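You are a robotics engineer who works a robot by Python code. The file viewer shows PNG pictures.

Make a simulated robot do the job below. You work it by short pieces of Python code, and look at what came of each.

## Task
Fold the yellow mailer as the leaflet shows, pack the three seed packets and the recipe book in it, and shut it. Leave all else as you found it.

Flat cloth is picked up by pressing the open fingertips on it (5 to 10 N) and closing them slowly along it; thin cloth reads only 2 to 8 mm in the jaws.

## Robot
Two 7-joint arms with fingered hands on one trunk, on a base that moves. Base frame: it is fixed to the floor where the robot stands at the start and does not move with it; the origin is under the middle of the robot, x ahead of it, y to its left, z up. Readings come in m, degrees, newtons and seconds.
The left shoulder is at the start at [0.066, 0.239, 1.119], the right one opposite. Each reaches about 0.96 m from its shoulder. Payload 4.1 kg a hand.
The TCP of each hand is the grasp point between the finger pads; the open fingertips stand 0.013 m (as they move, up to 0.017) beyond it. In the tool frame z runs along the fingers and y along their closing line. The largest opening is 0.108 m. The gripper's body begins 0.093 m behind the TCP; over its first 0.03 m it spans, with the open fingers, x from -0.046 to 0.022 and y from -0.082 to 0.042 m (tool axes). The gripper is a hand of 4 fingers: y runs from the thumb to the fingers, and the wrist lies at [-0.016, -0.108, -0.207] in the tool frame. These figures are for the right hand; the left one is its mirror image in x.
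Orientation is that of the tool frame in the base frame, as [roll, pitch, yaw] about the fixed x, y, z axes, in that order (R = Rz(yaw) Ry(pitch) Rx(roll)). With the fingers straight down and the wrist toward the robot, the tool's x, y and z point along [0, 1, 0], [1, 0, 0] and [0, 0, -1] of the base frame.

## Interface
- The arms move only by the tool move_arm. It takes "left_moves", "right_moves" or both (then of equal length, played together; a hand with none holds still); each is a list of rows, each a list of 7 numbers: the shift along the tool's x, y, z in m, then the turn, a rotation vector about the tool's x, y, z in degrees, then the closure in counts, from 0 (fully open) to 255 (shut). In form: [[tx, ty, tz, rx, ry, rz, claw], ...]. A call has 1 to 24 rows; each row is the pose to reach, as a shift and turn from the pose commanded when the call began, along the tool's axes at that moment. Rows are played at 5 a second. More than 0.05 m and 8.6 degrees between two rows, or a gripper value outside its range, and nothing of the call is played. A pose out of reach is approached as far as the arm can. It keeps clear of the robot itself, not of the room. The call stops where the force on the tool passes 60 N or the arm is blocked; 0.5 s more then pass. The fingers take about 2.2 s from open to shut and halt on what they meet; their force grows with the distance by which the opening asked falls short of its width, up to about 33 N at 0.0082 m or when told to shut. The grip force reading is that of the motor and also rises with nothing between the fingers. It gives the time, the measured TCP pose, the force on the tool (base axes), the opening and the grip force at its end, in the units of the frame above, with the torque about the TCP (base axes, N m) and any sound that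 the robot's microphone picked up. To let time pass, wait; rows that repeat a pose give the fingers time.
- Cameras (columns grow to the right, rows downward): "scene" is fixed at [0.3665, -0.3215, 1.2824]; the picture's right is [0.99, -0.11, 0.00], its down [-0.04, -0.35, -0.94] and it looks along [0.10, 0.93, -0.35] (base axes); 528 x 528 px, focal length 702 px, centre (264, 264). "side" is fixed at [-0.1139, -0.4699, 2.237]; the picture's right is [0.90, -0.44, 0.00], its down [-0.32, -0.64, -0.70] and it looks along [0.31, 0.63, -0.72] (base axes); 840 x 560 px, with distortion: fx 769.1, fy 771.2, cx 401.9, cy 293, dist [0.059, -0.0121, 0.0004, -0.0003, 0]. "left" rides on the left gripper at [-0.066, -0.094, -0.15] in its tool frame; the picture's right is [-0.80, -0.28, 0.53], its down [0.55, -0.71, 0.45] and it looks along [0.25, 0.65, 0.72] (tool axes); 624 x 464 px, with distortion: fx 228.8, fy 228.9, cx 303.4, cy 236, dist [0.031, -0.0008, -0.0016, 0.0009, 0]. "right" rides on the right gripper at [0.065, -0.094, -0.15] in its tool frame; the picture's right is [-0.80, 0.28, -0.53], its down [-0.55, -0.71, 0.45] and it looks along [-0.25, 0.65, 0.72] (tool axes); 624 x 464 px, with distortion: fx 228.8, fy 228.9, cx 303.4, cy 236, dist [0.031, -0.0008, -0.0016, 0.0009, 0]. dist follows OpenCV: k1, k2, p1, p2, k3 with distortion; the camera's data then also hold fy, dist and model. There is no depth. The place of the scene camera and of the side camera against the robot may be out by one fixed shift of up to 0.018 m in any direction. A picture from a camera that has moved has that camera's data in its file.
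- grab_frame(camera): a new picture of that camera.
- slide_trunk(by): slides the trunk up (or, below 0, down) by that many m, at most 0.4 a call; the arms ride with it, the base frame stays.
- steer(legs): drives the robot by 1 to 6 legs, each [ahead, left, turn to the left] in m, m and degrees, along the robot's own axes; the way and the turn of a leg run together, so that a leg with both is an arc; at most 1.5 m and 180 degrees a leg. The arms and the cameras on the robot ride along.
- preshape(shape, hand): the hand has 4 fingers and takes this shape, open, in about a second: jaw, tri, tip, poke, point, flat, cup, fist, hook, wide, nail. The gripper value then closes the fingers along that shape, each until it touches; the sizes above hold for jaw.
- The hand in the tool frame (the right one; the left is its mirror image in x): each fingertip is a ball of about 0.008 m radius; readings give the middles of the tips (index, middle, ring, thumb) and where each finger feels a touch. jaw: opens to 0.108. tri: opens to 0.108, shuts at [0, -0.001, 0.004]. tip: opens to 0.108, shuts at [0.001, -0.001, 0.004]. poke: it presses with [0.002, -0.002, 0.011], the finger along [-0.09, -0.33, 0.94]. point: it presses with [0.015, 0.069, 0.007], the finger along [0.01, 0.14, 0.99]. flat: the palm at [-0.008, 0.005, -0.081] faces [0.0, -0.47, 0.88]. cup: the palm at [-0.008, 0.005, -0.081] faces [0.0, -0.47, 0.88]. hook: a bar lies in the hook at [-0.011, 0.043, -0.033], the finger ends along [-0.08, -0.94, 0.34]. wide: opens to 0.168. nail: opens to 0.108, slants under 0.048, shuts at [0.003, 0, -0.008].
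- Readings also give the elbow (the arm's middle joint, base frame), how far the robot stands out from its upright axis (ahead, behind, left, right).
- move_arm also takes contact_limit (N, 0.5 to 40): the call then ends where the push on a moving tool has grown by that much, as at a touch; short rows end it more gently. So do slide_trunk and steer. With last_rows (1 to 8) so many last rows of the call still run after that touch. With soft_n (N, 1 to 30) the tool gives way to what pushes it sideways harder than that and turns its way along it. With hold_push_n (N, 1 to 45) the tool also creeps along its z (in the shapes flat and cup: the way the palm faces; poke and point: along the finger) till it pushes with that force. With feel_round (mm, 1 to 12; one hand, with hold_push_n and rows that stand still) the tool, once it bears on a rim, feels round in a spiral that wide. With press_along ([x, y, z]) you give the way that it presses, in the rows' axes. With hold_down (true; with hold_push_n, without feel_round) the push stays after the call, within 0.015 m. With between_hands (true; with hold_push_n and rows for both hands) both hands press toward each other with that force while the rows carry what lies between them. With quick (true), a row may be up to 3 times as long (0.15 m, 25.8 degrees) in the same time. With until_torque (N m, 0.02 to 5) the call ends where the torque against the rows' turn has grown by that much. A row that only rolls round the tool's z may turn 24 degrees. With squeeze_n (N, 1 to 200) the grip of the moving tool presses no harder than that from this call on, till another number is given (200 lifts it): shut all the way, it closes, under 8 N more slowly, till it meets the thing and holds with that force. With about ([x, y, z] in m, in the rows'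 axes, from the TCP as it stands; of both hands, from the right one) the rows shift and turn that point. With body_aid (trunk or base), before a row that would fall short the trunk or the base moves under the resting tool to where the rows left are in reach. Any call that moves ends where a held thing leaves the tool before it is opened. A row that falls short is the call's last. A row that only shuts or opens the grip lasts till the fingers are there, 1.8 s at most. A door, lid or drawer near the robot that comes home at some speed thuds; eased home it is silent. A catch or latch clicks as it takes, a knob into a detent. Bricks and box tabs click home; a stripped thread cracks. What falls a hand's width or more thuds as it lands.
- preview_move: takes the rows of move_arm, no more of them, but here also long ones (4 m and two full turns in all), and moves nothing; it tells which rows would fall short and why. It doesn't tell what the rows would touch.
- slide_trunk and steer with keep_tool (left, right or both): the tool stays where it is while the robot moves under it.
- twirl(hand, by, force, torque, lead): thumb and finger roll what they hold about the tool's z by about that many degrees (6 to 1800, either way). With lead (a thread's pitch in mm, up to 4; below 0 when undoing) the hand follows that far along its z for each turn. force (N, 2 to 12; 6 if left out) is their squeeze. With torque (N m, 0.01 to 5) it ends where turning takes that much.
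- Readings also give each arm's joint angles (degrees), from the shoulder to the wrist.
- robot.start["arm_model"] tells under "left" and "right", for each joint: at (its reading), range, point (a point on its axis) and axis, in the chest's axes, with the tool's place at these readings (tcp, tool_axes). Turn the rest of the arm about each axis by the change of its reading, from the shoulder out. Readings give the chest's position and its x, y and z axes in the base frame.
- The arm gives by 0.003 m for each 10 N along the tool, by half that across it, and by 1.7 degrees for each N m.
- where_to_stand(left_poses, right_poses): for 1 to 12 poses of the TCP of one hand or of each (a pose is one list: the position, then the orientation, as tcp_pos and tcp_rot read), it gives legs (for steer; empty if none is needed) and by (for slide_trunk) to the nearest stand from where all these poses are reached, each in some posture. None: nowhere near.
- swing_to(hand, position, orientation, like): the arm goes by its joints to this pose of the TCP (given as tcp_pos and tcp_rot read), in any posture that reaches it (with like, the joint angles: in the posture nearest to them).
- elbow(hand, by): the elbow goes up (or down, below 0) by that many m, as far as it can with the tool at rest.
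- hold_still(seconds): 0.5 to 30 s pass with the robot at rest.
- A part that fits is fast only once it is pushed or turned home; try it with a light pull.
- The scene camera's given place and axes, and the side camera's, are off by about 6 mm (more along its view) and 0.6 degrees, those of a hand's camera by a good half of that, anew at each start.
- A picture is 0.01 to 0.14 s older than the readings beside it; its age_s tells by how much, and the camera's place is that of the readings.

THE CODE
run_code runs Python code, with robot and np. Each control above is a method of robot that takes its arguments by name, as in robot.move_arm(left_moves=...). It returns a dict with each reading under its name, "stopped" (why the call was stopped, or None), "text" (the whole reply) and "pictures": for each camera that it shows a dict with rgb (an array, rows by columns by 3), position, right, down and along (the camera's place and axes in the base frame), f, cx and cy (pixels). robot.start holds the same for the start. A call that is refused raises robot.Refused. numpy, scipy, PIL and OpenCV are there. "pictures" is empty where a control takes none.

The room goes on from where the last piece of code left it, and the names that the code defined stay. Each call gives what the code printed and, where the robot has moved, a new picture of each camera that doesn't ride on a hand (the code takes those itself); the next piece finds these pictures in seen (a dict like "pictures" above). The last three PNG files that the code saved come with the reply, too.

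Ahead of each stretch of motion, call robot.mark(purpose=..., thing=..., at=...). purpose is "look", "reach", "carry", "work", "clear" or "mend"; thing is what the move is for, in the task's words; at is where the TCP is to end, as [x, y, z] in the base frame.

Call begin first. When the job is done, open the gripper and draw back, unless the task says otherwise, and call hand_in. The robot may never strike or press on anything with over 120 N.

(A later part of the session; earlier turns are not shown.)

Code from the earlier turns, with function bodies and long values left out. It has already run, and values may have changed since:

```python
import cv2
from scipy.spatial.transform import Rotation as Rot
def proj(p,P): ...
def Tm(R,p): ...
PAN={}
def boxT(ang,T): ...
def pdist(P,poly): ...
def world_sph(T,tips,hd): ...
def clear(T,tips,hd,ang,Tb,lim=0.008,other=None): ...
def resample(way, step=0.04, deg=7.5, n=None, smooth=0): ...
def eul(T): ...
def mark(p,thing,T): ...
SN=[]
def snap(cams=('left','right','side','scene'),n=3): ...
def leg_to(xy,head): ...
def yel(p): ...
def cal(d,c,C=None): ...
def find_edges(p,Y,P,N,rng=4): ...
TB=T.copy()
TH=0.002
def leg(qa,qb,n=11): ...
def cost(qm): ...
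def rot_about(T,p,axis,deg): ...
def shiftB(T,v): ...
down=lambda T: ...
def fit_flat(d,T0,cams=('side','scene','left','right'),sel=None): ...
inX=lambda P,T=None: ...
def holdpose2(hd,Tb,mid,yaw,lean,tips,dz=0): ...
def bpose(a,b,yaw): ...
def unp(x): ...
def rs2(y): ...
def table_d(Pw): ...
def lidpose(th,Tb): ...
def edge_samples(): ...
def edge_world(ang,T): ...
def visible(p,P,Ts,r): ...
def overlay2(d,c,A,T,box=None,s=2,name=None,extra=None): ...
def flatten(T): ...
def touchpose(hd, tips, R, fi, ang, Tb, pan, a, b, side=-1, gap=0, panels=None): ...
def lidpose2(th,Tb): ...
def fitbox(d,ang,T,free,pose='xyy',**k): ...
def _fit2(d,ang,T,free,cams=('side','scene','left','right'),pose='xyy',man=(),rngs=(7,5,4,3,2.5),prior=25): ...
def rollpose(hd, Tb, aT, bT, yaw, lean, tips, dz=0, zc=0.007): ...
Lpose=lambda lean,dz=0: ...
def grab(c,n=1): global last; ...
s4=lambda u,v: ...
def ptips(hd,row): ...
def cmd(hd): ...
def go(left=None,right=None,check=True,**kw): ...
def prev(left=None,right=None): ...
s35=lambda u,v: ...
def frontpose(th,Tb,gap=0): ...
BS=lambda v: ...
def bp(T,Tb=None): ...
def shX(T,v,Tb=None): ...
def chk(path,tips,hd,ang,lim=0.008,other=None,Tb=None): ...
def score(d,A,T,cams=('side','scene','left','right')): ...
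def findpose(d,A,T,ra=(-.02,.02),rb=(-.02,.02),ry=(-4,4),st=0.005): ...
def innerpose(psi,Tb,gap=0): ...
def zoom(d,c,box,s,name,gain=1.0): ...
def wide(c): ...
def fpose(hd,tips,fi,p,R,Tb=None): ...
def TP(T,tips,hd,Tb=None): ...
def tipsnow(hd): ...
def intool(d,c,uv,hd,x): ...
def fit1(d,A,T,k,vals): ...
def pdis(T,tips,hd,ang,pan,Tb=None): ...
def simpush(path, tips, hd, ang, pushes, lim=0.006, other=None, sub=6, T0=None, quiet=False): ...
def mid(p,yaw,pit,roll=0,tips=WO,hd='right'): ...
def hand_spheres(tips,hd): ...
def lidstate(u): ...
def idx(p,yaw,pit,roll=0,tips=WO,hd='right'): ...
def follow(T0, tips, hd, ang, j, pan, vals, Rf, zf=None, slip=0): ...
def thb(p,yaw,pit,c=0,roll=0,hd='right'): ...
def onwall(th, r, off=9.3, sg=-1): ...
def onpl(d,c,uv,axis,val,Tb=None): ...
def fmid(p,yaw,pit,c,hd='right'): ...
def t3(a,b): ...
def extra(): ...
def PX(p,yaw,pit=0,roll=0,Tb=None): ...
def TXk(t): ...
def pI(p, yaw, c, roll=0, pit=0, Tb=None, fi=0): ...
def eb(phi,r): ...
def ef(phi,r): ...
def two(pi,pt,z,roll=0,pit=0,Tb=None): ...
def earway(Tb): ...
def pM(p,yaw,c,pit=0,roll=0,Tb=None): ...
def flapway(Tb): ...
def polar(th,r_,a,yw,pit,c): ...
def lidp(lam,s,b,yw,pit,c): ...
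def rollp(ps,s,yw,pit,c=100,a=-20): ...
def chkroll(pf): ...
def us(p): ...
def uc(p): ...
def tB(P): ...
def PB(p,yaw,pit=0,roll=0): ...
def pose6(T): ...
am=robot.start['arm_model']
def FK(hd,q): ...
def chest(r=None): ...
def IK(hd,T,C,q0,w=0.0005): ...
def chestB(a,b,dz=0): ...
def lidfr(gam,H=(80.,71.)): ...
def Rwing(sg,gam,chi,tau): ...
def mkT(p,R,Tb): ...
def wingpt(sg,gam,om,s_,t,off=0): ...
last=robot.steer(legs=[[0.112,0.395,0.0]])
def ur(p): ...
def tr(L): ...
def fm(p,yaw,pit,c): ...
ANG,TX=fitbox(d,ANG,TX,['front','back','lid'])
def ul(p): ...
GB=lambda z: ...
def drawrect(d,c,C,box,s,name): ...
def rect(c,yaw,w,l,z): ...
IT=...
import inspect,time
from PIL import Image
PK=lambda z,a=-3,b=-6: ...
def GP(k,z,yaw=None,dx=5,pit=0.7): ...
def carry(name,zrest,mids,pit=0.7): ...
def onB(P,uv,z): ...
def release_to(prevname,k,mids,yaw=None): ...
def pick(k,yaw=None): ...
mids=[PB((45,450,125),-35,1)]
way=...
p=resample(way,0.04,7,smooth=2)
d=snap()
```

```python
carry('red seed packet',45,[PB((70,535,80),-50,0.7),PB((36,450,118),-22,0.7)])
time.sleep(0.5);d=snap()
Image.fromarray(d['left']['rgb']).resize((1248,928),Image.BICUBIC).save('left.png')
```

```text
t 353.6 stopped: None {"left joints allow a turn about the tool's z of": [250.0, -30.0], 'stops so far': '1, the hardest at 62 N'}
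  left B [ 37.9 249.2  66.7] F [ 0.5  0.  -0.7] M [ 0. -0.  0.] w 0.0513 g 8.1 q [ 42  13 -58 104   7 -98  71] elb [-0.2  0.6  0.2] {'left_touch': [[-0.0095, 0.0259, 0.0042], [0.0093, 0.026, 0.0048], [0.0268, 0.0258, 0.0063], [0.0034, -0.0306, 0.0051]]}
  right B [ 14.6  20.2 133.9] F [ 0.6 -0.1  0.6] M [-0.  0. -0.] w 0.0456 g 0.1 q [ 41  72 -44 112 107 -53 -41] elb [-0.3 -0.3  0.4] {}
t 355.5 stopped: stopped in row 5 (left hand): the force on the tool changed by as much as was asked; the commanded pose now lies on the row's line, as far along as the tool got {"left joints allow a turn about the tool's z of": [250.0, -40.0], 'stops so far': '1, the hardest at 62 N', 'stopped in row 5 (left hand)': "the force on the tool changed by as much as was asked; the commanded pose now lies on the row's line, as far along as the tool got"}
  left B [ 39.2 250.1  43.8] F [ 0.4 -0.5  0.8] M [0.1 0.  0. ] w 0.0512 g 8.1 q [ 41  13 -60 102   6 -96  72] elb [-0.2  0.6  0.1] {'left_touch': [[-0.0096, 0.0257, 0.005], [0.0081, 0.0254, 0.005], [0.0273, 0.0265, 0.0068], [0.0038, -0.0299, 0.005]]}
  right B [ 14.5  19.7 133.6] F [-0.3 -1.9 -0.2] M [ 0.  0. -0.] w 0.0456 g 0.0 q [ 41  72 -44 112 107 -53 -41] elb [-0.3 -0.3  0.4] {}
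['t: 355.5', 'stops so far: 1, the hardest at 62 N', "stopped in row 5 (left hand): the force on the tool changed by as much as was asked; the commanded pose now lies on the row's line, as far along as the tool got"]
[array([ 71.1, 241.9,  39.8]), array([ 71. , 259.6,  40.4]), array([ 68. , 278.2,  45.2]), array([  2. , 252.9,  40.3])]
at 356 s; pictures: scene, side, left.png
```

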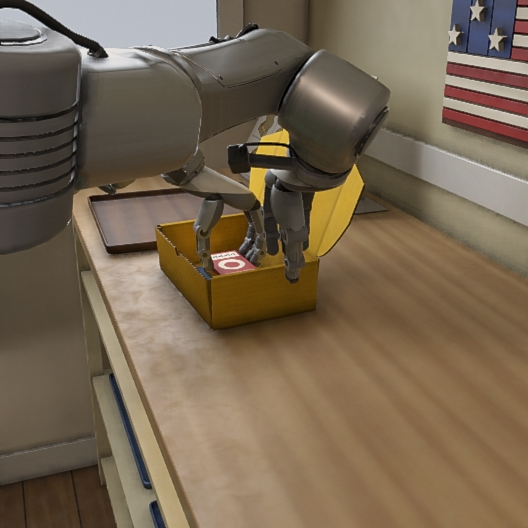

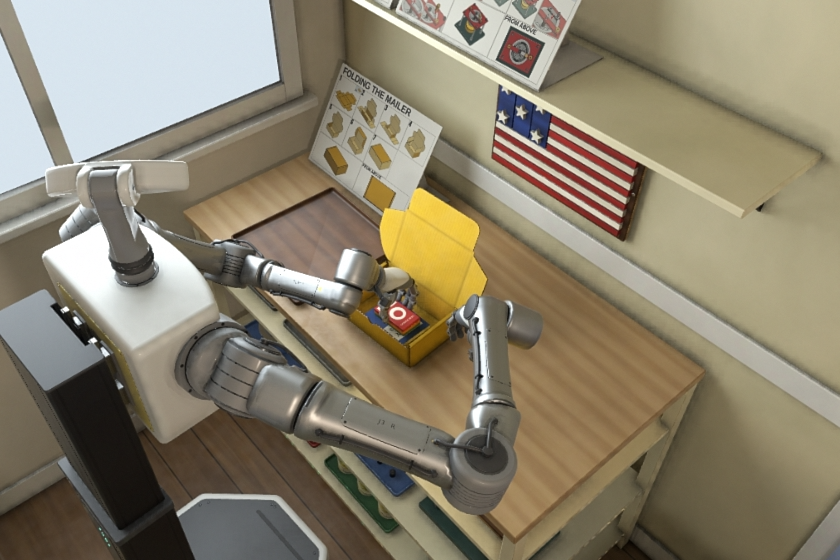

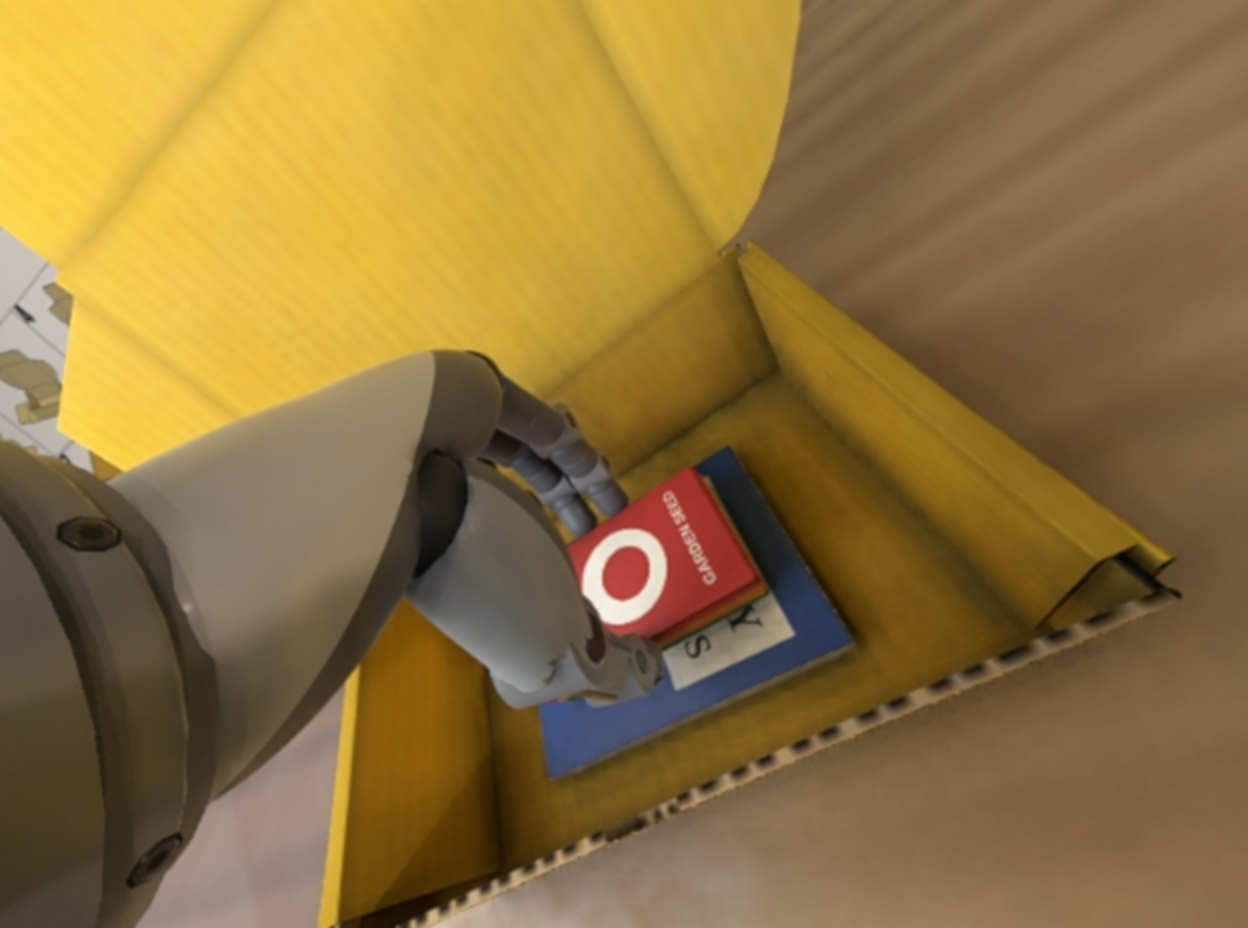

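```python
np.set_printoptions(precision=4,suppress=True)
for k in ('lid','tuck','wL','wR','front','back','inL','spL','outL'):
    print(k,PAN[k][0],(np.array(PAN[k][1])*1000).round(1).tolist(),PAN[k][2:])
np.set_printoptions(precision=1,suppress=True)
```

```text
lid back [[149.2, -108.2], [298.8, -108.2], [298.8, 108.2], [149.2, 108.2]] (array([0.1492, 0.    ]), array([1., 0.]))
tuck lid [[298.8, -103.7], [346.9, -103.7], [361.0, -97.6], [367.1, -82.9], [367.1, 82.9], [361.0, 97.6], [346.9, 103.7], [298.8, 103.7]] (array([0.2988, 0.    ]), array([1., 0.]))
wL lid [[152.7, 108.2], [154.7, 119.3], [167.9, 139.6], [192.1, 158.8], [215.4, 171.9], [269.0, 171.9], [292.2, 108.2]] (array([0.    , 0.1082]), array([0., 1.]))
wR lid [[152.7, -108.2], [154.7, -119.3], [167.9, -139.6], [192.1, -158.8], [215.4, -171.9], [269.0, -171.9], [292.2, -108.2]] (array([ 0.    , -0.1082]), array([ 0., -1.]))
front base [[-76.3, -114.8], [-149.2, -114.8], [-149.2, 114.8], [-76.3, 114.8]] (array([-0.0763,  0.    ]), array([-1.,  0.]))
back base [[76.3, -114.8], [149.2, -114.8], [149.2, 114.8], [76.3, 114.8]] (array([0.0763, 0.    ]), array([1., 0.]))
inL spL [[-73.8, 199.2], [-70.8, 269.5], [70.8, 269.5], [73.8, 199.2]] (array([0.    , 0.1992]), array([0., 1.]))
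spL outL [[-73.8, 191.6], [-73.8, 199.2], [73.8, 199.2], [73.8, 191.6]] (array([0.    , 0.1916]), array([0., 1.]))
outL base [[-77.9, 118.3], [-77.9, 191.6], [77.9, 191.6], [77.9, 118.3]] (array([0.    , 0.1183]), array([0., 1.]))
at 356 s; pictures: none, as the robot has not moved
```

```python
A2,T2=fitbox(d,ANG,TX,['lid','tuck','wL','wR','front','back'])
print({k:round(float(v),1) for k,v in A2.items()},bp(T2,TB) if False else tB(T2[:3,3]).round(1),np.degrees(np.arctan2(*(TB[:3,:3].T@T2[:3,0])[1::-1])))
overlay2(d,'left',A2,T2,None,2,'left.png');overlay2(d,'side',A2,T2,(320,170,520,380),5,'s.png')
# leaflet from an earlier hand picture
for i in range(len(SN)-12,len(SN)): print(i,SN[i]['r']['t'])
```

```text
box [ 40.  254.1   0. ] rpy [0. 0. 1.] {'lid': (-18.2, 0), 'tuck': (-2.2, 99), 'wL': (0.8, 62), 'wR': (11.2, 53), 'front': (85.1, 107), 'back': (86.4, 0)} res 0.4
{'back': 86.4, 'lid': -18.2, 'wR': 11.2, 'eBL': 89.2, 'eBR': 89.0, 'tuck': -2.2, 'front': 85.1, 'eFR': 89.0, 'eFL': 90.4, 'spR': 88.0, 'inR': 92.0, 'outR': 90.0, 'wL': 0.8, 'outL': 90.0, 'spL': 95.0, 'inL': 85.0} [ 40.  254.1   0. ] 1.0203948114344585
101 306.0
102 309.5
103 312.6
104 318.0
105 321.4
106 327.7
107 333.2
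108 335.7
109 341.6
110 346.9
111 349.4
112 355.5
at 356 s; pictures: left.png, s.png
```

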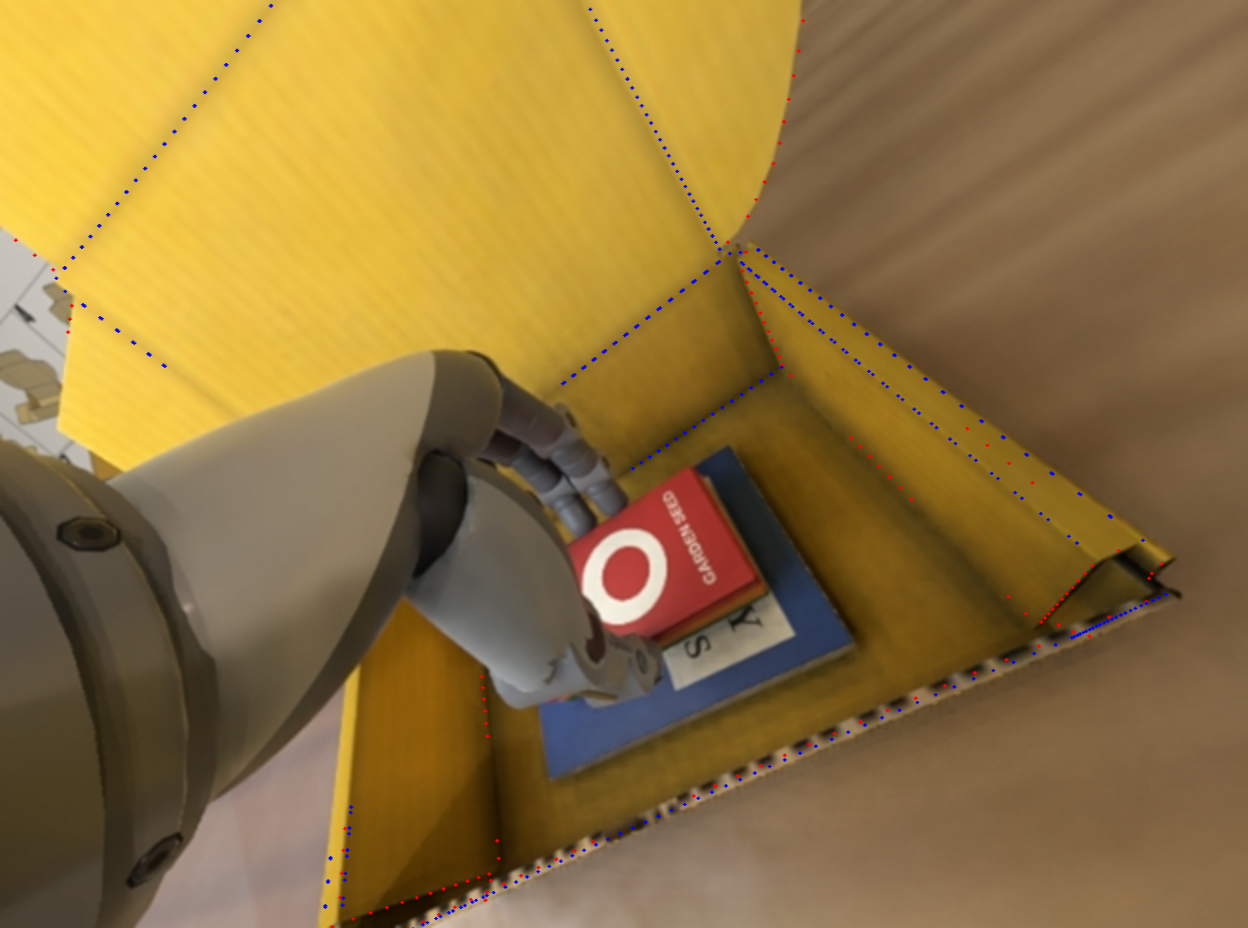

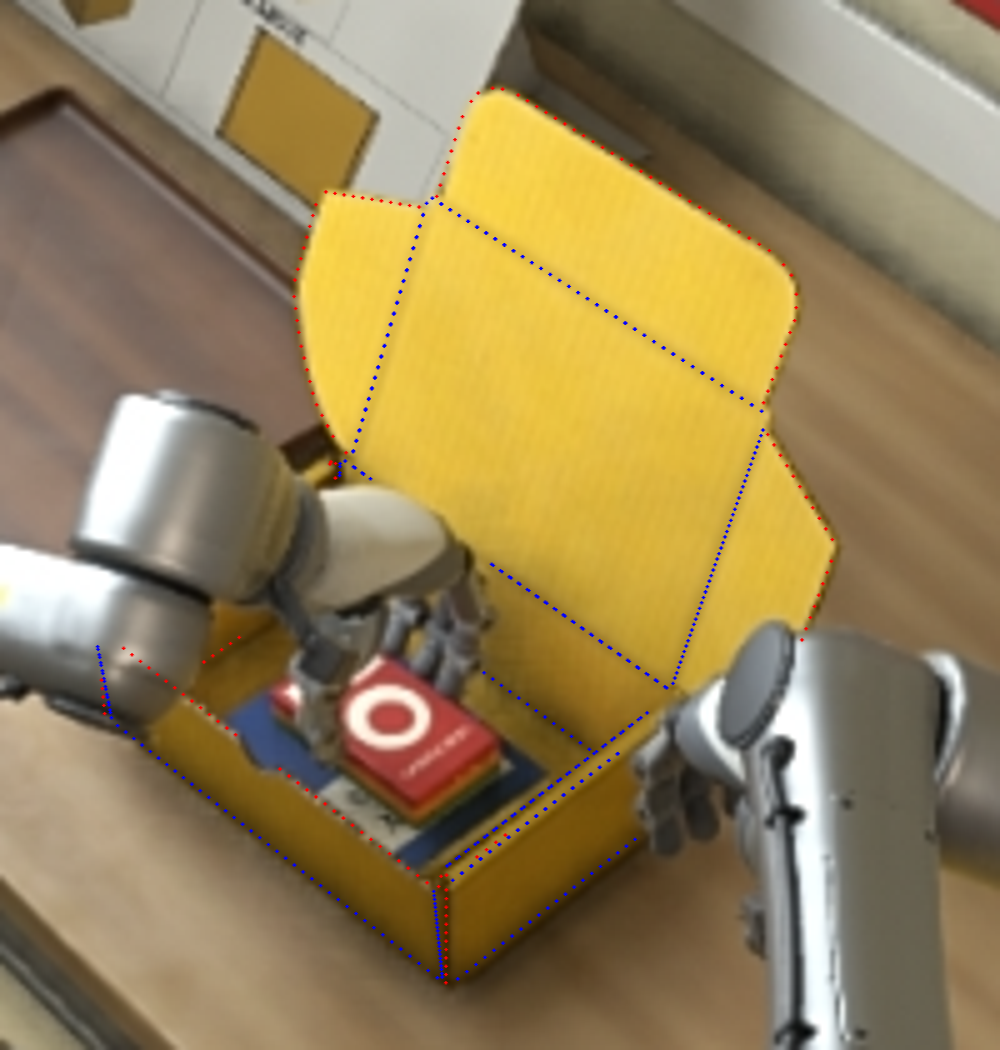

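```python
ANG,TX=A2,T2
WL=lambda c:wide(c)*np.array([-1,1,1])
np.set_printoptions(precision=1,suppress=True)
print(np.array(last['left_fingertips'])*1000,WL(200)*1000)
N,A=hand_spheres(wide(250),'left')
for n in dict.fromkeys(N):
    a=A[N==n]*1000;print(n,len(a),a[0],a[-1])
Ts=boxT(ANG,TX)
toX=lambda P:(np.linalg.inv(TX)@np.r_[P,1])[:3]*1000
HL=toX((Ts['lid']@[0.1492,0,-TH/2,1])[:3]);CT=toX((Ts['lid']@[0.2988,0,-TH/2,1])[:3]);print(HL,CT,TH)
print(am['left']['range'])
```

```text
[[ -8.9  31.7   4.3]
 [  8.8  31.9   3.8]
 [ 27.5  29.4  -0.9]
 [  3.6 -37.2   3.2]] [[ -9.   25.8   4. ]
 [ 10.   26.1   4. ]
 [ 28.   26.1   0. ]
 [  1.7 -26.4   2.7]]
palm 48 [ -6.  25. -87.  15.] [  24.6  -45.  -127.    22. ]
flange 3 [  16.  -58. -140.   36.] [  16.  -70. -155.   38.]
wrist 5 [  16.  -90. -183.   52.] [  16. -108. -207.   55.]
cam 10 [ -20.  -80. -150.   14.] [ -68. -100. -158.   22.]
th0 7 [   4.  -30. -100.   15.] [  4.  -23.3 -72.   17. ]
th1 7 [  4.  -23.3 -72.   17. ] [  5.  -28.6 -47.1  11. ]
th2 7 [  5.  -28.6 -47.1  10.5] [ -0.8 -23.3 -16.1   9.5]
th3 7 [ -0.8 -23.3 -16.1   9.5] [ -0.8 -10.6   3.    8. ]
idx1 10 [-11.   30.  -83.   10.5] [-10.   33.6 -36.3  10.5]
idx2 7 [-10.   33.6 -36.3  10.5] [-9.4 21.3 -9.8  9. ]
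idxT 4 [-9.4 21.3 -9.8  9. ] [-9.   9.6  4.   8. ]
mid1 10 [ 11.   33.  -83.   10.5] [ 10.5  45.1 -33.1  10.5]
mid2 7 [ 10.5  45.1 -33.1  10.5] [10.2 27.6 -8.   9. ]
midT 4 [10.2 27.6 -8.   9. ] [10.   9.6  4.   8. ]
rng1 10 [ 33.   29.  -83.   10.5] [ 30.5  43.2 -35.9  10.5]
rng2 7 [ 30.5  43.2 -35.9  10.5] [ 28.9  27.  -11.7   9. ]
rngT 4 [ 28.9  27.  -11.7   9. ] [28.   9.6  0.   8. ]
[81.   0.  71.7] [136.5   0.  210.6] 0.002
[[-66.0, 170.0], [-23.0, 147.0], [-147.0, 147.0], [2.0, 144.0], [-164.0, 164.0], [-115.0, 115.0], [-172.0, 172.0]]
at 356 s; pictures: none, as the robot has not moved
```

```python
def rotX(T,p_mm,ax,deg):
    P=(TX@np.r_[np.array(p_mm)/1000.,1])[:3];R=Rot.from_rotvec(TX[:3,:3]@np.array(ax,float)*np.radians(deg)).as_matrix()
    return Tm(R,P-R@P)@T
def ikpath(hd,path,q0=None,quiet=False,C=None):
    q=np.array(last[hd+'_joint angles'] if q0 is None else q0,float);C=chest() if C is None else C;out=[]
    for T,c in path:
        q,e,g=IK(hd,T,C,q);_,pts=FK(hd,q);W=[toX((C@np.r_[x,1])[:3]) for x in pts];out.append((q,e,g,W))
        if not quiet:print('  ',toX(T[:3,3]).round(0),'q',q.round(0).astype(int),'err %.1f %.1f'%(e,g),'elb',W[3].round(0),'wr',W[5].round(0))
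    return out
gam0=180-ANG['back']-ANG['lid'];tdir=np.array([-np.cos(np.radians(gam0+2.2)),0,np.sin(np.radians(gam0+2.2))]);print(gam0,tdir)
BT=5
PT=lambda t,pit=2:PX(CT+t*tdir+np.array([0,BT,0]),0,pit)
T0=cmd('left')
way=[(shX(T0,(0,0,0.006)),138),(PX((-2,-2,115),0,1),138),(PX((55,3,295),0,3),160),(PX((150,BT,318),0,3),170),(PT(75),170),(PT(18),170)]
pA=[way[0]]+resample(way,0.04,7,smooth=2)
for T,c in pA: print(toX(T[:3,3]).round(0),round(c),clear(T,WL(c),'left',ANG,TX,0.02))
print(clear(PT(18),WL(250),'left',ANG,TX,0.02))
pF=[(rotX(PT(18),CT,(0,-1,0),a),255) for a in np.linspace(0,78,13)[1:]]
for (T,c),a in zip(pF,np.linspace(0,78,13)[1:]): print(round(a),clear(T,WL(250),'left',{**ANG,'tuck':-2.2+a},TX,0.04))
o=ikpath('left',pA[::3]+pF[::2]+pF[-1:])
prev(left=pA[::2]+pF[1::2])
```

```text
111.79674961912369 [0.4 0.  0.9]
[-2. -4. 49.] 138 {'front': 'th2:17', 'back': 'mid2:13', 'lid': 'mid2:13'}
[-2. -3. 88.] 138 {}
[  4.  -2. 126.] 140 {}
[ 14.  -1. 164.] 144 {}
[ 25.   0. 202.] 149 {}
[ 39.   1. 238.] 153 {}
[ 57.   3. 272.] 158 {}
[ 85.   4. 300.] 163 {}
[122.   4. 310.] 167 {}
[157.   5. 301.] 170 {}
[159.   5. 263.] 170 {'tuck': 'rng2:19'}
[144.   5. 227.] 170 {'tuck': 'rng1:-1'}
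{'lid': 'th3:4', 'tuck': 'rng2:-11'}
6 {'lid': 'th3:4', 'tuck': 'rng2:-11'}
13 {'lid': 'th3:4', 'tuck': 'rng2:-11'}
20 {'lid': 'th3:4', 'tuck': 'rng2:-11'}
26 {'lid': 'th3:4', 'tuck': 'rng2:-11'}
32 {'lid': 'th3:4', 'tuck': 'rng2:-11'}
39 {'lid': 'th3:4', 'tuck': 'rng2:-11'}
46 {'lid': 'th3:4', 'tuck': 'rng2:-11'}
52 {'lid': 'th3:4', 'tuck': 'rng2:-11'}
58 {'lid': 'th3:4', 'tuck': 'rng2:-11'}
65 {'lid': 'th3:4', 'tuck': 'rng2:-11'}
72 {'lid': 'th3:4', 'tuck': 'rng2:-11'}
78 {'front': 'wrist:25', 'lid': 'th3:3', 'tuck': 'rng2:-11'}
   [-2. -4. 49.] q [ 41  14 -59 103   7 -95  72] err 0.0 0.0 elb [-244.  308.  152.] wr [-113.   13.  254.]
   [ 14.  -1. 164.] q [  50   13  -51  108   14 -107   69] err 0.0 0.0 elb [-201.  292.  198.] wr [-100.   16.  368.]
   [ 57.   3. 272.] q [  61   13  -42  104   21 -112   64] err 0.0 0.0 elb [-158.  270.  266.] wr [-60.  19. 474.]
   [157.   5. 301.] q [ 71  13 -40  82  26 -99  57] err 0.0 0.0 elb [-135.  254.  326.] wr [ 40.  21. 503.]
   [142.   5. 228.] q [ 61  14 -46  90  16 -94  62] err 0.0 0.0 elb [-159.  277.  265.] wr [  4.  21. 416.]
   [138.   5. 229.] q [ 58  17 -53  96   3 -88  68] err 0.0 0.0 elb [-169.  303.  247.] wr [-39.  21. 381.]
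   [134.   5. 228.] q [ 56  21 -61  98 -10 -84  78] err 0.0 0.0 elb [-176.  327.  240.] wr [-72.  21. 338.]
   [130.   5. 227.] q [ 55  23 -69  97 -26 -81  88] err 0.0 0.0 elb [-182.  341.  235.] wr [-96.  21. 287.]
   [126.   5. 225.] q [ 55  24 -77  92 -40 -81 100] err 0.0 0.0 elb [-182.  347.  236.] wr [-107.   21.  233.]
   [123.   5. 223.] q [ 55  23 -82  84 -54 -84 110] err 0.0 0.0 elb [-184.  341.  230.] wr [-106.   21.  178.]
   [122.   5. 221.] q [ 55  22 -84  79 -60 -86 115] err 0.0 0.0 elb [-185.  334.  228.] wr [-101.   21.  151.]
every row is in reach
at 356 s; pictures: scene, side
```

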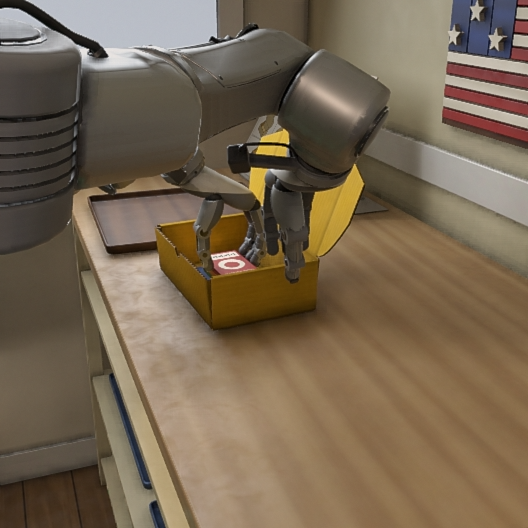

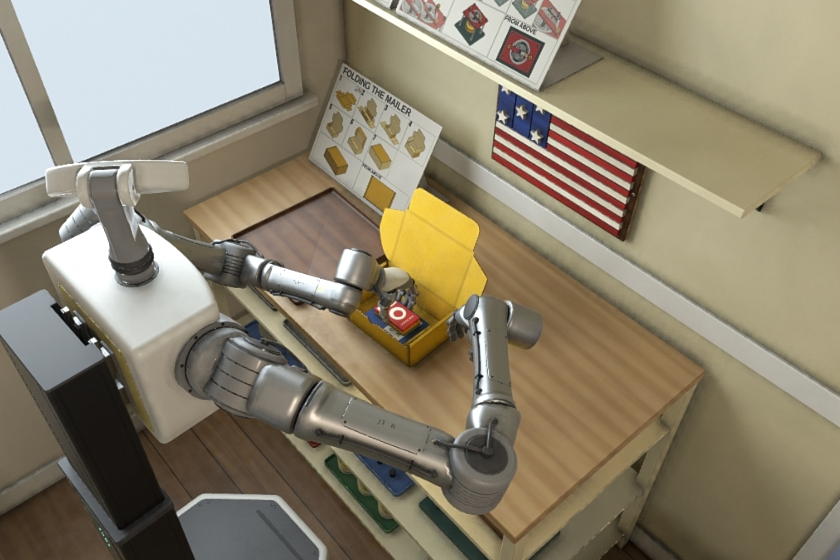

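```python
for pit in (0,2,5,8):
    for c in (170,250):
        N,P,r=world_sph(PT(18,pit),wide(c),'left');Ti=np.linalg.inv(boxT(ANG,TX)['tuck']);dd=pdist(P@Ti[:3,:3].T+Ti[:3,3],PAN['tuck'][1])-r
        print(pit,c,{n:round(dd[N==n].min()*1000) for n in('idx1','idx2','idxT','mid2','midT','rng2','rngT','th3','th2')})
for T,c in pA: print(toX(T[:3,3]).round(0),round(c),clear(T,wide(c),'left',ANG,TX,0.02))
```

```text
0 170 {'idx1': 13, 'idx2': 18, 'idxT': 25, 'mid2': 29, 'midT': 26, 'rng2': 26, 'rngT': 24, 'th3': 23, 'th2': 36}
0 250 {'idx1': 1, 'idx2': 4, 'idxT': 1, 'mid2': 12, 'midT': 1, 'rng2': 10, 'rngT': 0, 'th3': -1, 'th2': 17}
2 170 {'idx1': 11, 'idx2': 16, 'idxT': 24, 'mid2': 27, 'midT': 25, 'rng2': 24, 'rngT': 23, 'th3': 22, 'th2': 36}
2 250 {'idx1': -1, 'idx2': 3, 'idxT': 1, 'mid2': 11, 'midT': 1, 'rng2': 9, 'rngT': 0, 'th3': -1, 'th2': 17}
5 170 {'idx1': 10, 'idx2': 14, 'idxT': 23, 'mid2': 25, 'midT': 24, 'rng2': 21, 'rngT': 22, 'th3': 21, 'th2': 36}
5 250 {'idx1': -3, 'idx2': 0, 'idxT': 1, 'mid2': 10, 'midT': 1, 'rng2': 8, 'rngT': -1, 'th3': -1, 'th2': 18}
8 170 {'idx1': 8, 'idx2': 11, 'idxT': 21, 'mid2': 22, 'midT': 24, 'rng2': 19, 'rngT': 22, 'th3': 20, 'th2': 36}
8 250 {'idx1': -5, 'idx2': -2, 'idxT': 1, 'mid2': 9, 'midT': 1, 'rng2': 6, 'rngT': -1, 'th3': -2, 'th2': 18}
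[-2. -4. 49.] 138 {'front': 'th2:17', 'back': 'mid2:12', 'lid': 'mid2:12'}
[-2. -3. 88.] 138 {}
[  4.  -2. 126.] 140 {}
[ 14.  -1. 164.] 144 {}
[ 25.   0. 202.] 149 {}
[ 39.   1. 238.] 153 {}
[ 57.   3. 272.] 158 {}
[ 85.   4. 300.] 163 {}
[122.   4. 310.] 167 {}
[157.   5. 301.] 170 {}
[159.   5. 263.] 170 {}
[144.   5. 227.] 170 {'tuck': 'idx1:11'}
at 356 s; pictures: none, as the robot has not moved
```

```python
T0=cmd('left')
mark('clear','red seed packet',PX((-2,-2,115),0,1))
r=go(left=[(shX(T0,(0,0,0.001)),140)])
mark('reach','tuck flap of the mailer lid',PT(18))
pA2=pA[:-1]+[(PT(34),170),(PT(18),175)]
r=go(left=pA2)
extra();time.sleep(0.8);d=snap()
overlay2(d,'left',ANG,TX,None,2,'left.png');overlay2(d,'right',ANG,TX,None,2,'right.png')
```

```text
t 356.2 stopped: None {"left joints allow a turn about the tool's z of": [250.0, -40.0], 'stops so far': '1, the hardest at 62 N'}
  left B [ 38.7 249.2  43. ] F [-1.   0.3 -0.4] M [-0.  0.  0.] w 0.0553 g 0.1 q [ 41  13 -60 102   6 -96  72] elb [-0.2  0.6  0.1] {}
  right B [ 14.5  19.7 133.7] F [ 0.5 -0.4  0.3] M [-0. -0.  0.] w 0.0456 g 0.1 q [ 41  72 -44 112 107 -53 -41] elb [-0.3 -0.3  0.4] {}
t 359.9 stopped: None {"left joints allow a turn about the tool's z of": [110.0, -50.0], 'stops so far': '1, the hardest at 62 N'}
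  left B [187.1 262.6 225.5] F [-0.3  0.5 -0.2] M [-0.  0.  0.] w 0.0529 g 0.0 q [ 63  13 -43  85  22 -96  59] elb [-0.1  0.5  0.3] {}
  right B [ 14.5  19.7 133.5] F [0.1 0.2 0.1] M [ 0. -0.  0.] w 0.0456 g 0.1 q [ 41  72 -44 112 107 -53 -41] elb [-0.3 -0.3  0.4] {}
['t: 359.9', 'stops so far: 1, the hardest at 62 N']
at 360 s; pictures: scene, side, left.png, right.png
```

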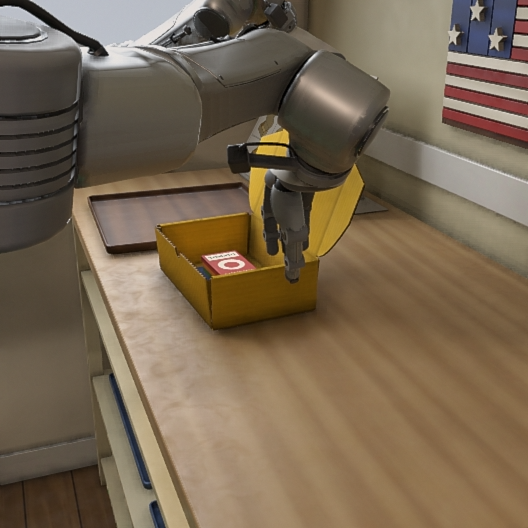

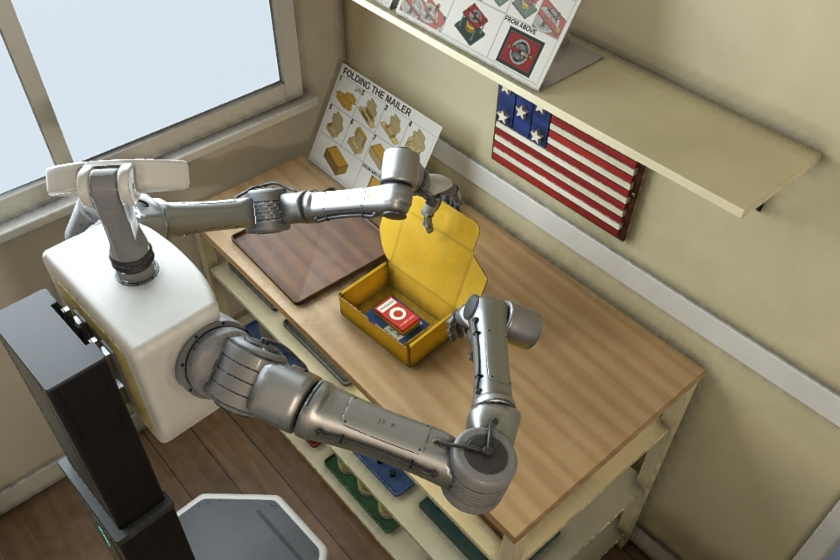

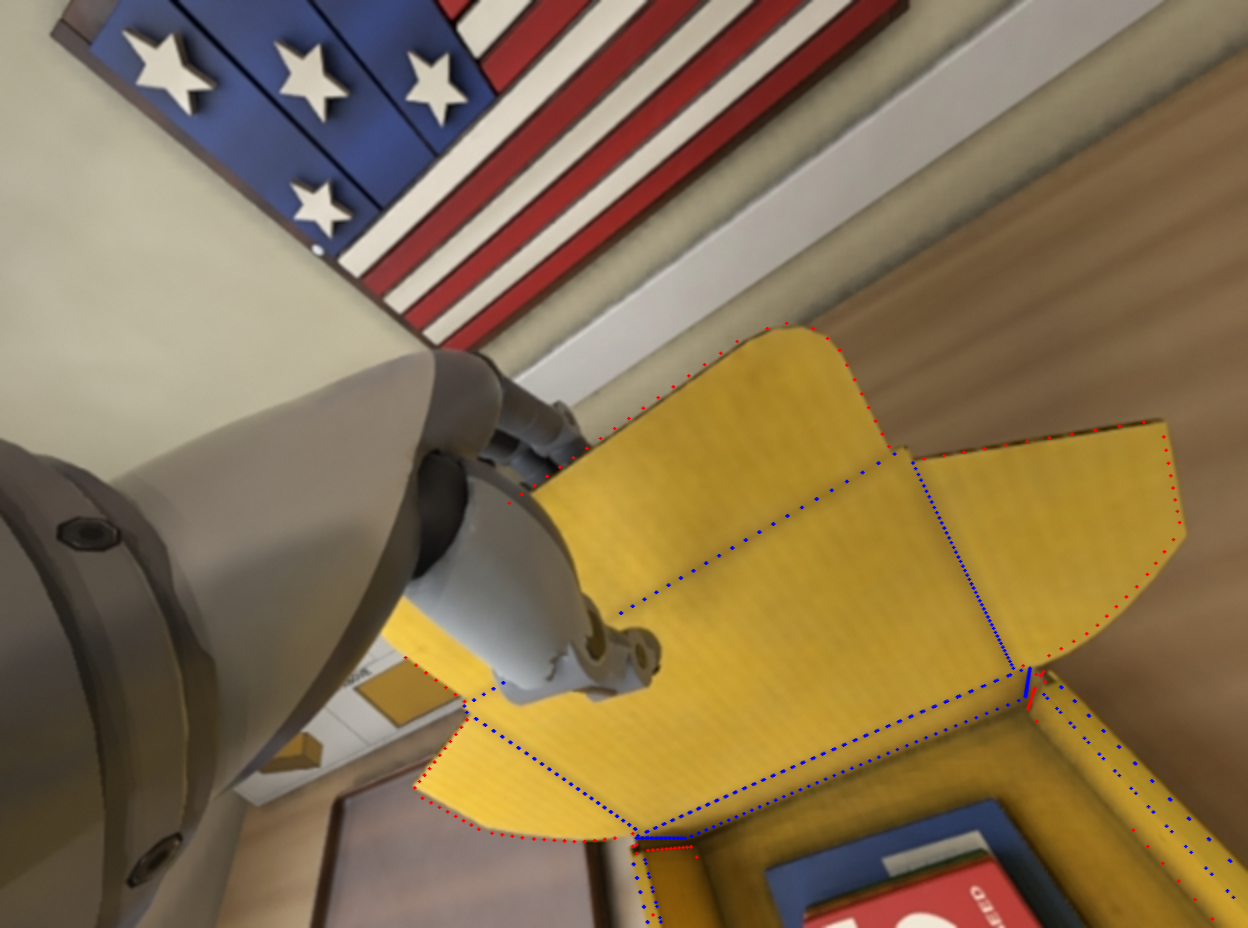

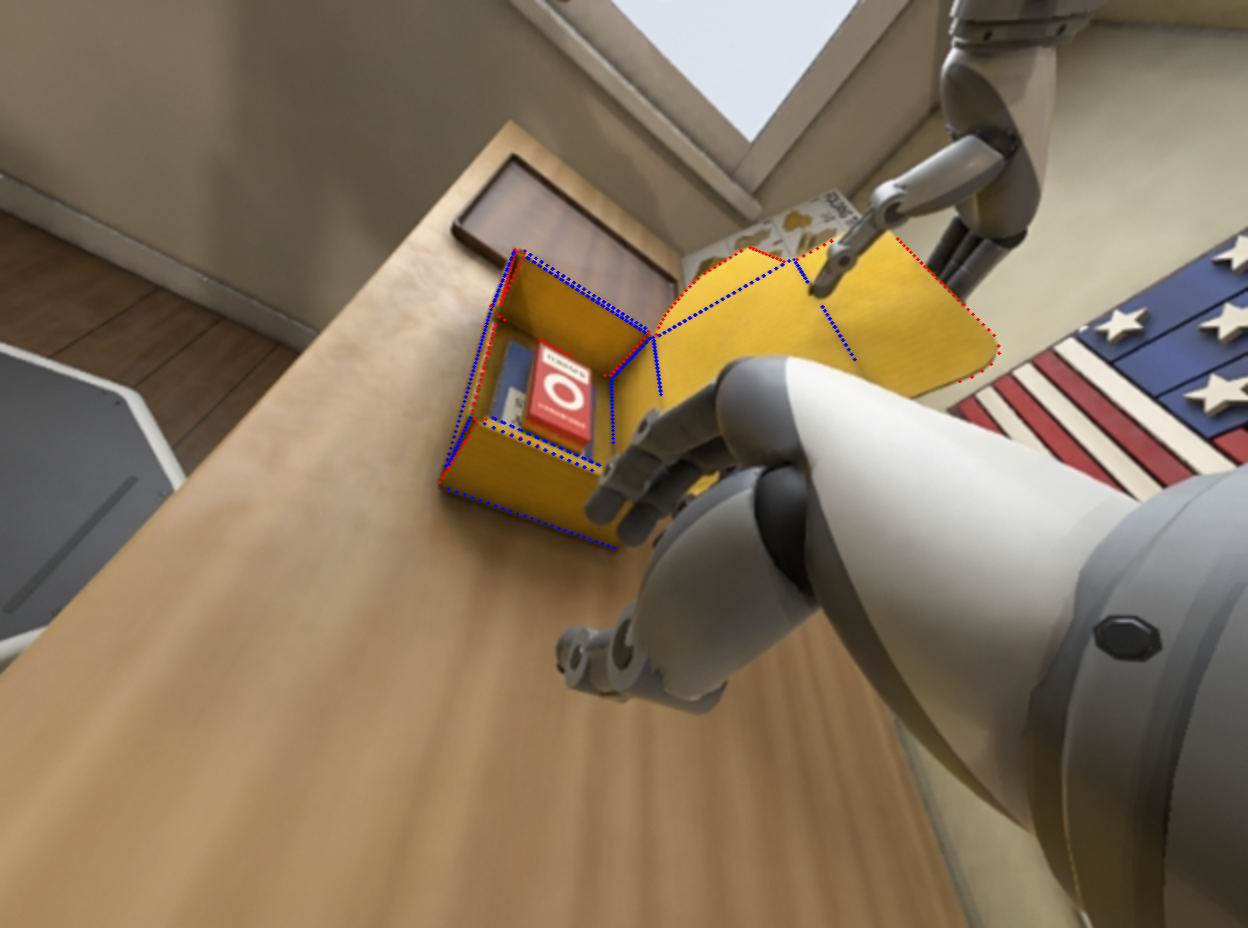

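```python
r=go(left=[(PT(18),255)],squeeze_n=16)
print(np.array(last['left_fingertips'])*1000)
mark('work','tuck flap of the mailer lid',pF[-1][0])
r=go(left=pF[:5])
extra();time.sleep(0.6);d=snap()
A2,T2=fitbox(d,fit1(d,ANG,TX,'tuck',np.arange(-4,45,2.)),TX,['lid','tuck'])
overlay2(d,'left',A2,T2,None,2,'left.png');overlay2(d,'right',A2,T2,None,2,'right.png')
```

```text
t 360.5 stopped: None {"left joints allow a turn about the tool's z of": [110.0, -80.0], 'stops so far': '1, the hardest at 62 N'}
  left B [184.8 259.4 227.1] F [-0.6  0.1  0.3] M [-0.  0. -0.] w 0.0424 g 0.1 q [ 63  13 -43  86  22 -96  59] elb [-0.1  0.5  0.3] {}
  right B [ 14.5  19.7 133.7] F [0.1 0.5 0.6] M [-0.  0.  0.] w 0.0456 g 0.0 q [ 41  72 -44 112 107 -53 -41] elb [-0.3 -0.3  0.4] {}
[[ -9.1  26.8   5.2]
 [ 10.3  27.    4. ]
 [ 27.2  28.7  -0.2]
 [  1.8 -29.9   2.8]]
t 362.5 stopped: None {"left joints allow a turn about the tool's z of": [280.0, -80.0], 'stops so far': '1, the hardest at 62 N'}
  left B [172.  260.4 230.1] F [-0.1  0.9  3.1] M [-0.   0.3 -0. ] w 0.0031 g 16.2 q [ 53  17 -57  98 -13 -84  73] elb [-0.1  0.6  0.2] {'left_touch': [[-0.0103, 0.0166, -0.0479], [0.0097, -0.0027, -0.0002], [0.0266, -0.0024, -0.0012], [0.0, -0.0078, 0.0055]]}
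  right B [ 14.4  20.  134. ] F [0.3 0.1 0.2] M [0. 0. 0.] w 0.0456 g 0.0 q [ 41  72 -44 112 107 -53 -41] elb [-0.3 -0.3  0.4] {}
['t: 362.5', 'stops so far: 1, the hardest at 62 N']
box [ 40.8 254.3   0. ] rpy [0. 0. 1.] {'lid': (-16.7, 0), 'tuck': (31.4, 88)} res 0.61
at 363 s; pictures: scene, side, left.png, right.png
```

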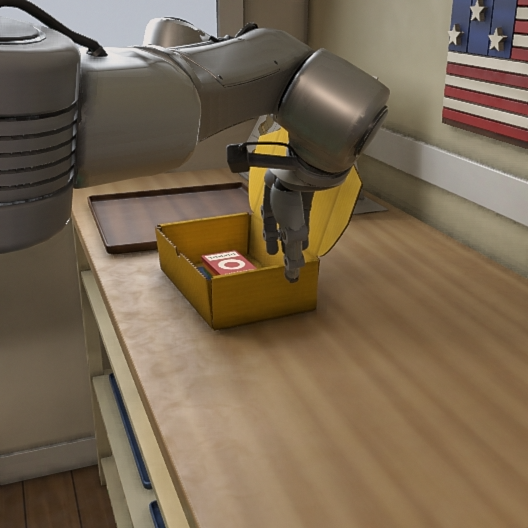

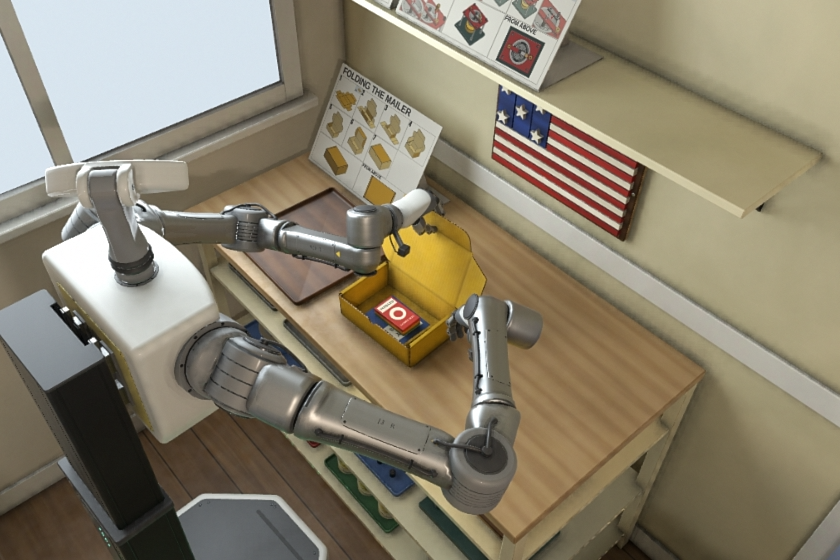

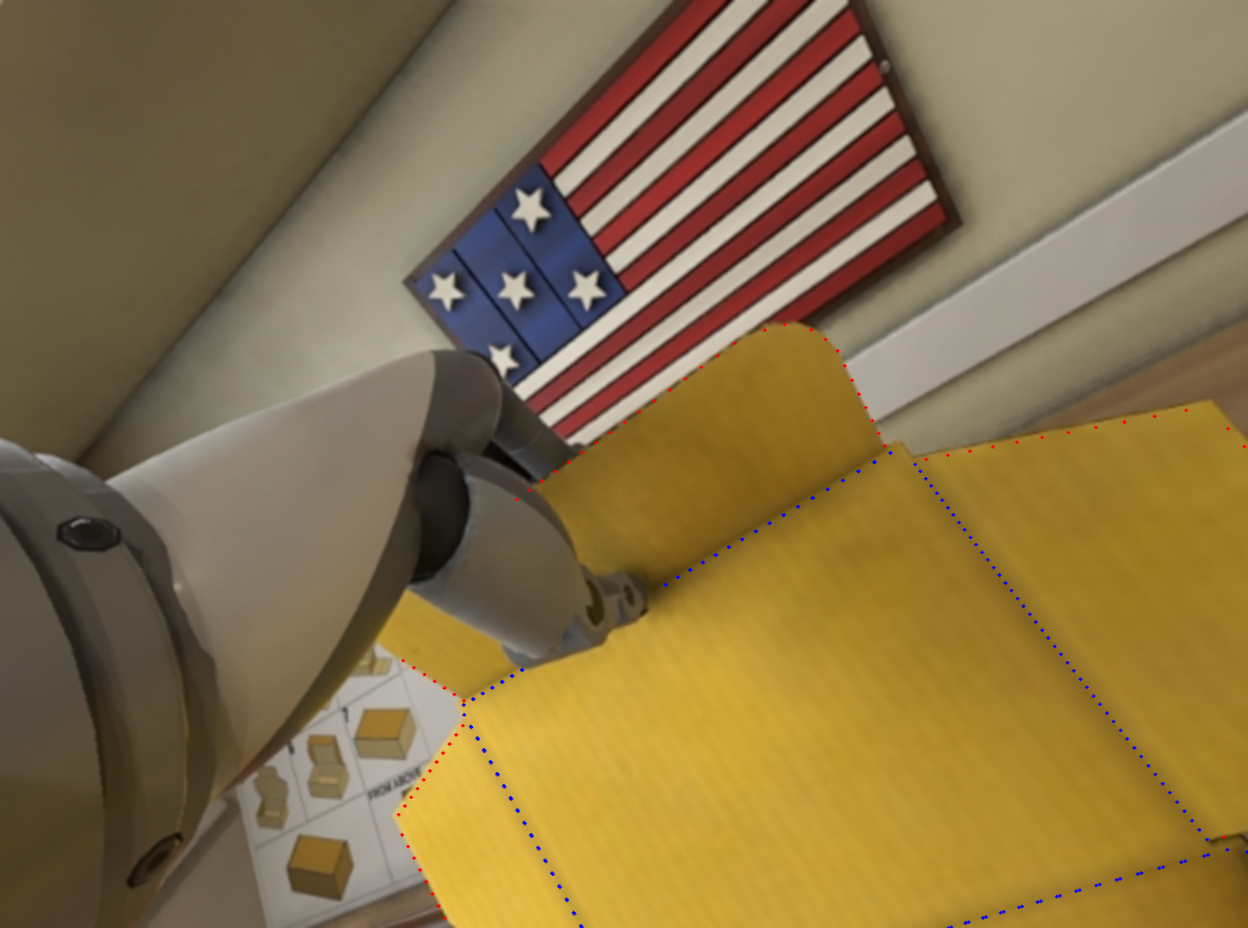

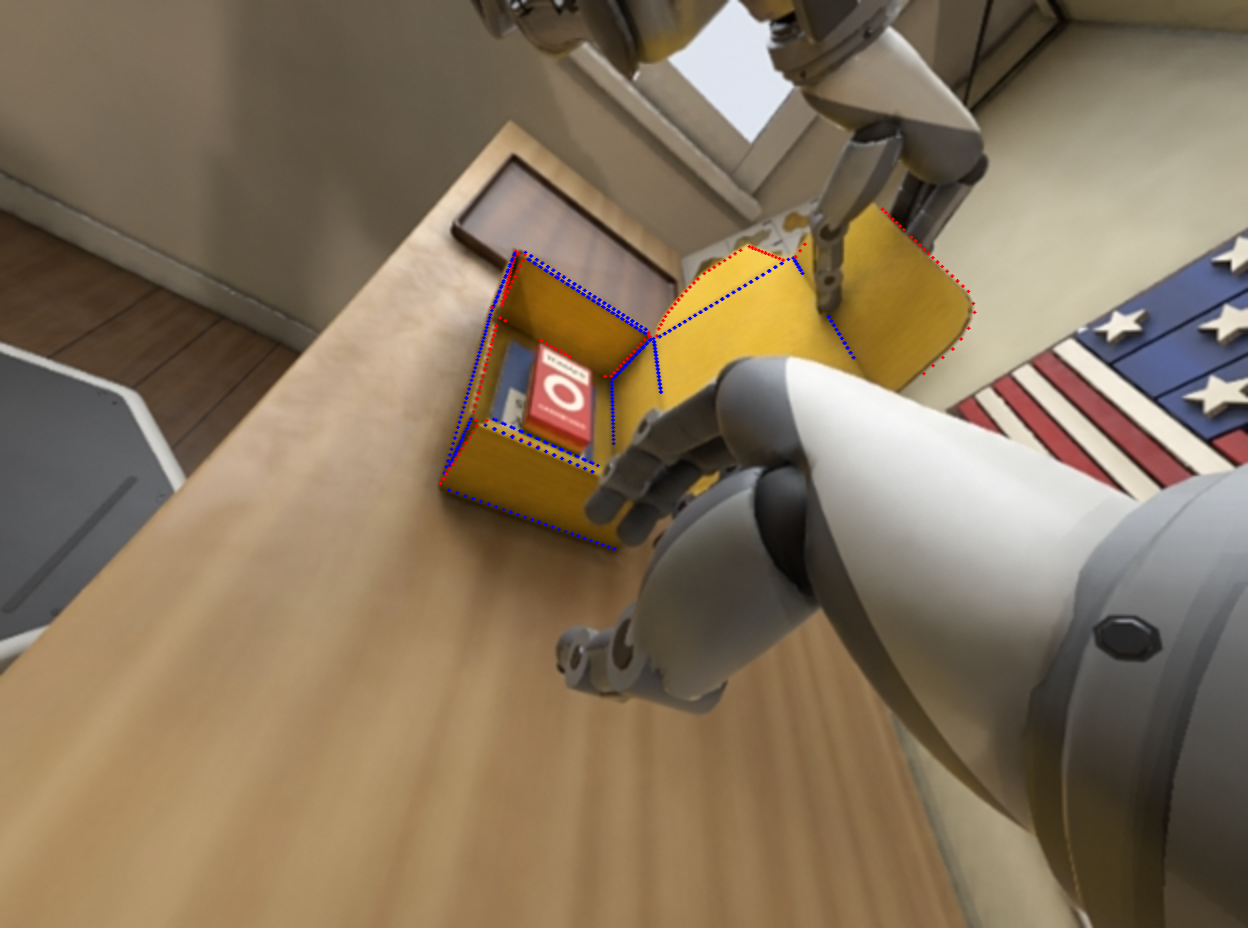

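```python
print(np.array(last['left_torque'])@TX[:3,:3]*100,np.array(last['left_wrist_force'])@TX[:3,:3])
def FKa(hd,q,C=None):
    C=chest() if C is None else C
    m=am[hd]; T=np.eye(4); pts=[];axs=[]
    for i in range(7):
        ax=np.array(m['axis'][i]); p=np.array(m['point'][i]);ax=ax/np.linalg.norm(ax)
        R=Rot.from_rotvec(ax*np.radians(q[i]-m['at'][i])).as_matrix()
        pts.append((C@np.r_[T[:3,:3]@p+T[:3,3],1])[:3]);axs.append(C[:3,:3]@T[:3,:3]@ax)
        M=np.eye(4); M[:3,:3]=R; M[:3,3]=p-R@p; T=T@M
    return pts,axs
def drawaxes(d,c,hd,box,s,name,js=(4,5)):
    im=np.array(Image.fromarray(np.asarray(d[c]['rgb']).astype(np.uint8)).crop(box).resize(((box[2]-box[0])*s,(box[3]-box[1])*s),Image.BICUBIC))
    P=cal(d,c);pts,axs=FKa(hd,d['r'][hd+'_joint angles'],chest(d['r']))
    for j in js:
        for t in range(-100,101,20):
            u=(np.ravel(proj(P,pts[5]+axs[j]*t/1000))+.5-np.array(box[:2]))*s-.5
            cv2.circle(im,(int(u[0]),int(u[1])),3,(255,0,0) if t>0 else ((0,255,0) if t==0 else (0,0,255)),-1)
    Image.fromarray(im).save(name)
drawaxes(d,'side','left',(280,160,480,320),5,'s.png');drawaxes(d,'scene','right',(200,20,420,260),4,'sc.png')
pts,axs=FKa('left',last['left_joint angles']);print(toX(pts[5]),(TX[:3,:3].T@axs[5]*100))
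for q,e,g,W in ikpath('left',pF[6::1],quiet=True):
    pts,axs=FKa('left',q);print(q.round(0),toX(pts[5]),(TX[:3,:3].T@axs[5]*100))
```

```text
[ 0.3 32.6 -4. ] [-0.1  0.9  3.1]
[-74.4  18.5 342.1] [-30.9 -29.4 -90.5]
[ 53.  21. -66.  96. -28. -80.  85.] [-95.7  21.3 287.5] [ -9.6  -8.1 -99.2]
[ 52.  21. -68.  94. -36. -78.  90.] [-102.9   21.3  260.7] [   1.7    0.5 -100. ]
[ 52.  22. -71.  91. -43. -78.  96.] [-107.    21.3  233.3] [ 13.   10.9 -98.6]
[ 51.  22. -74.  88. -51. -79. 102.] [-108.    21.3  205.5] [ 23.7  20.7 -94.9]
[ 51.  21. -76.  83. -58. -80. 108.] [-105.9   21.3  177.9] [ 33.4  30.4 -89.2]
[ 52.  21. -78.  78. -65. -82. 113.] [-100.6   21.3  150.7] [ 41.7  39.6 -81.8]
at 363 s; pictures: s.png, sc.png
```

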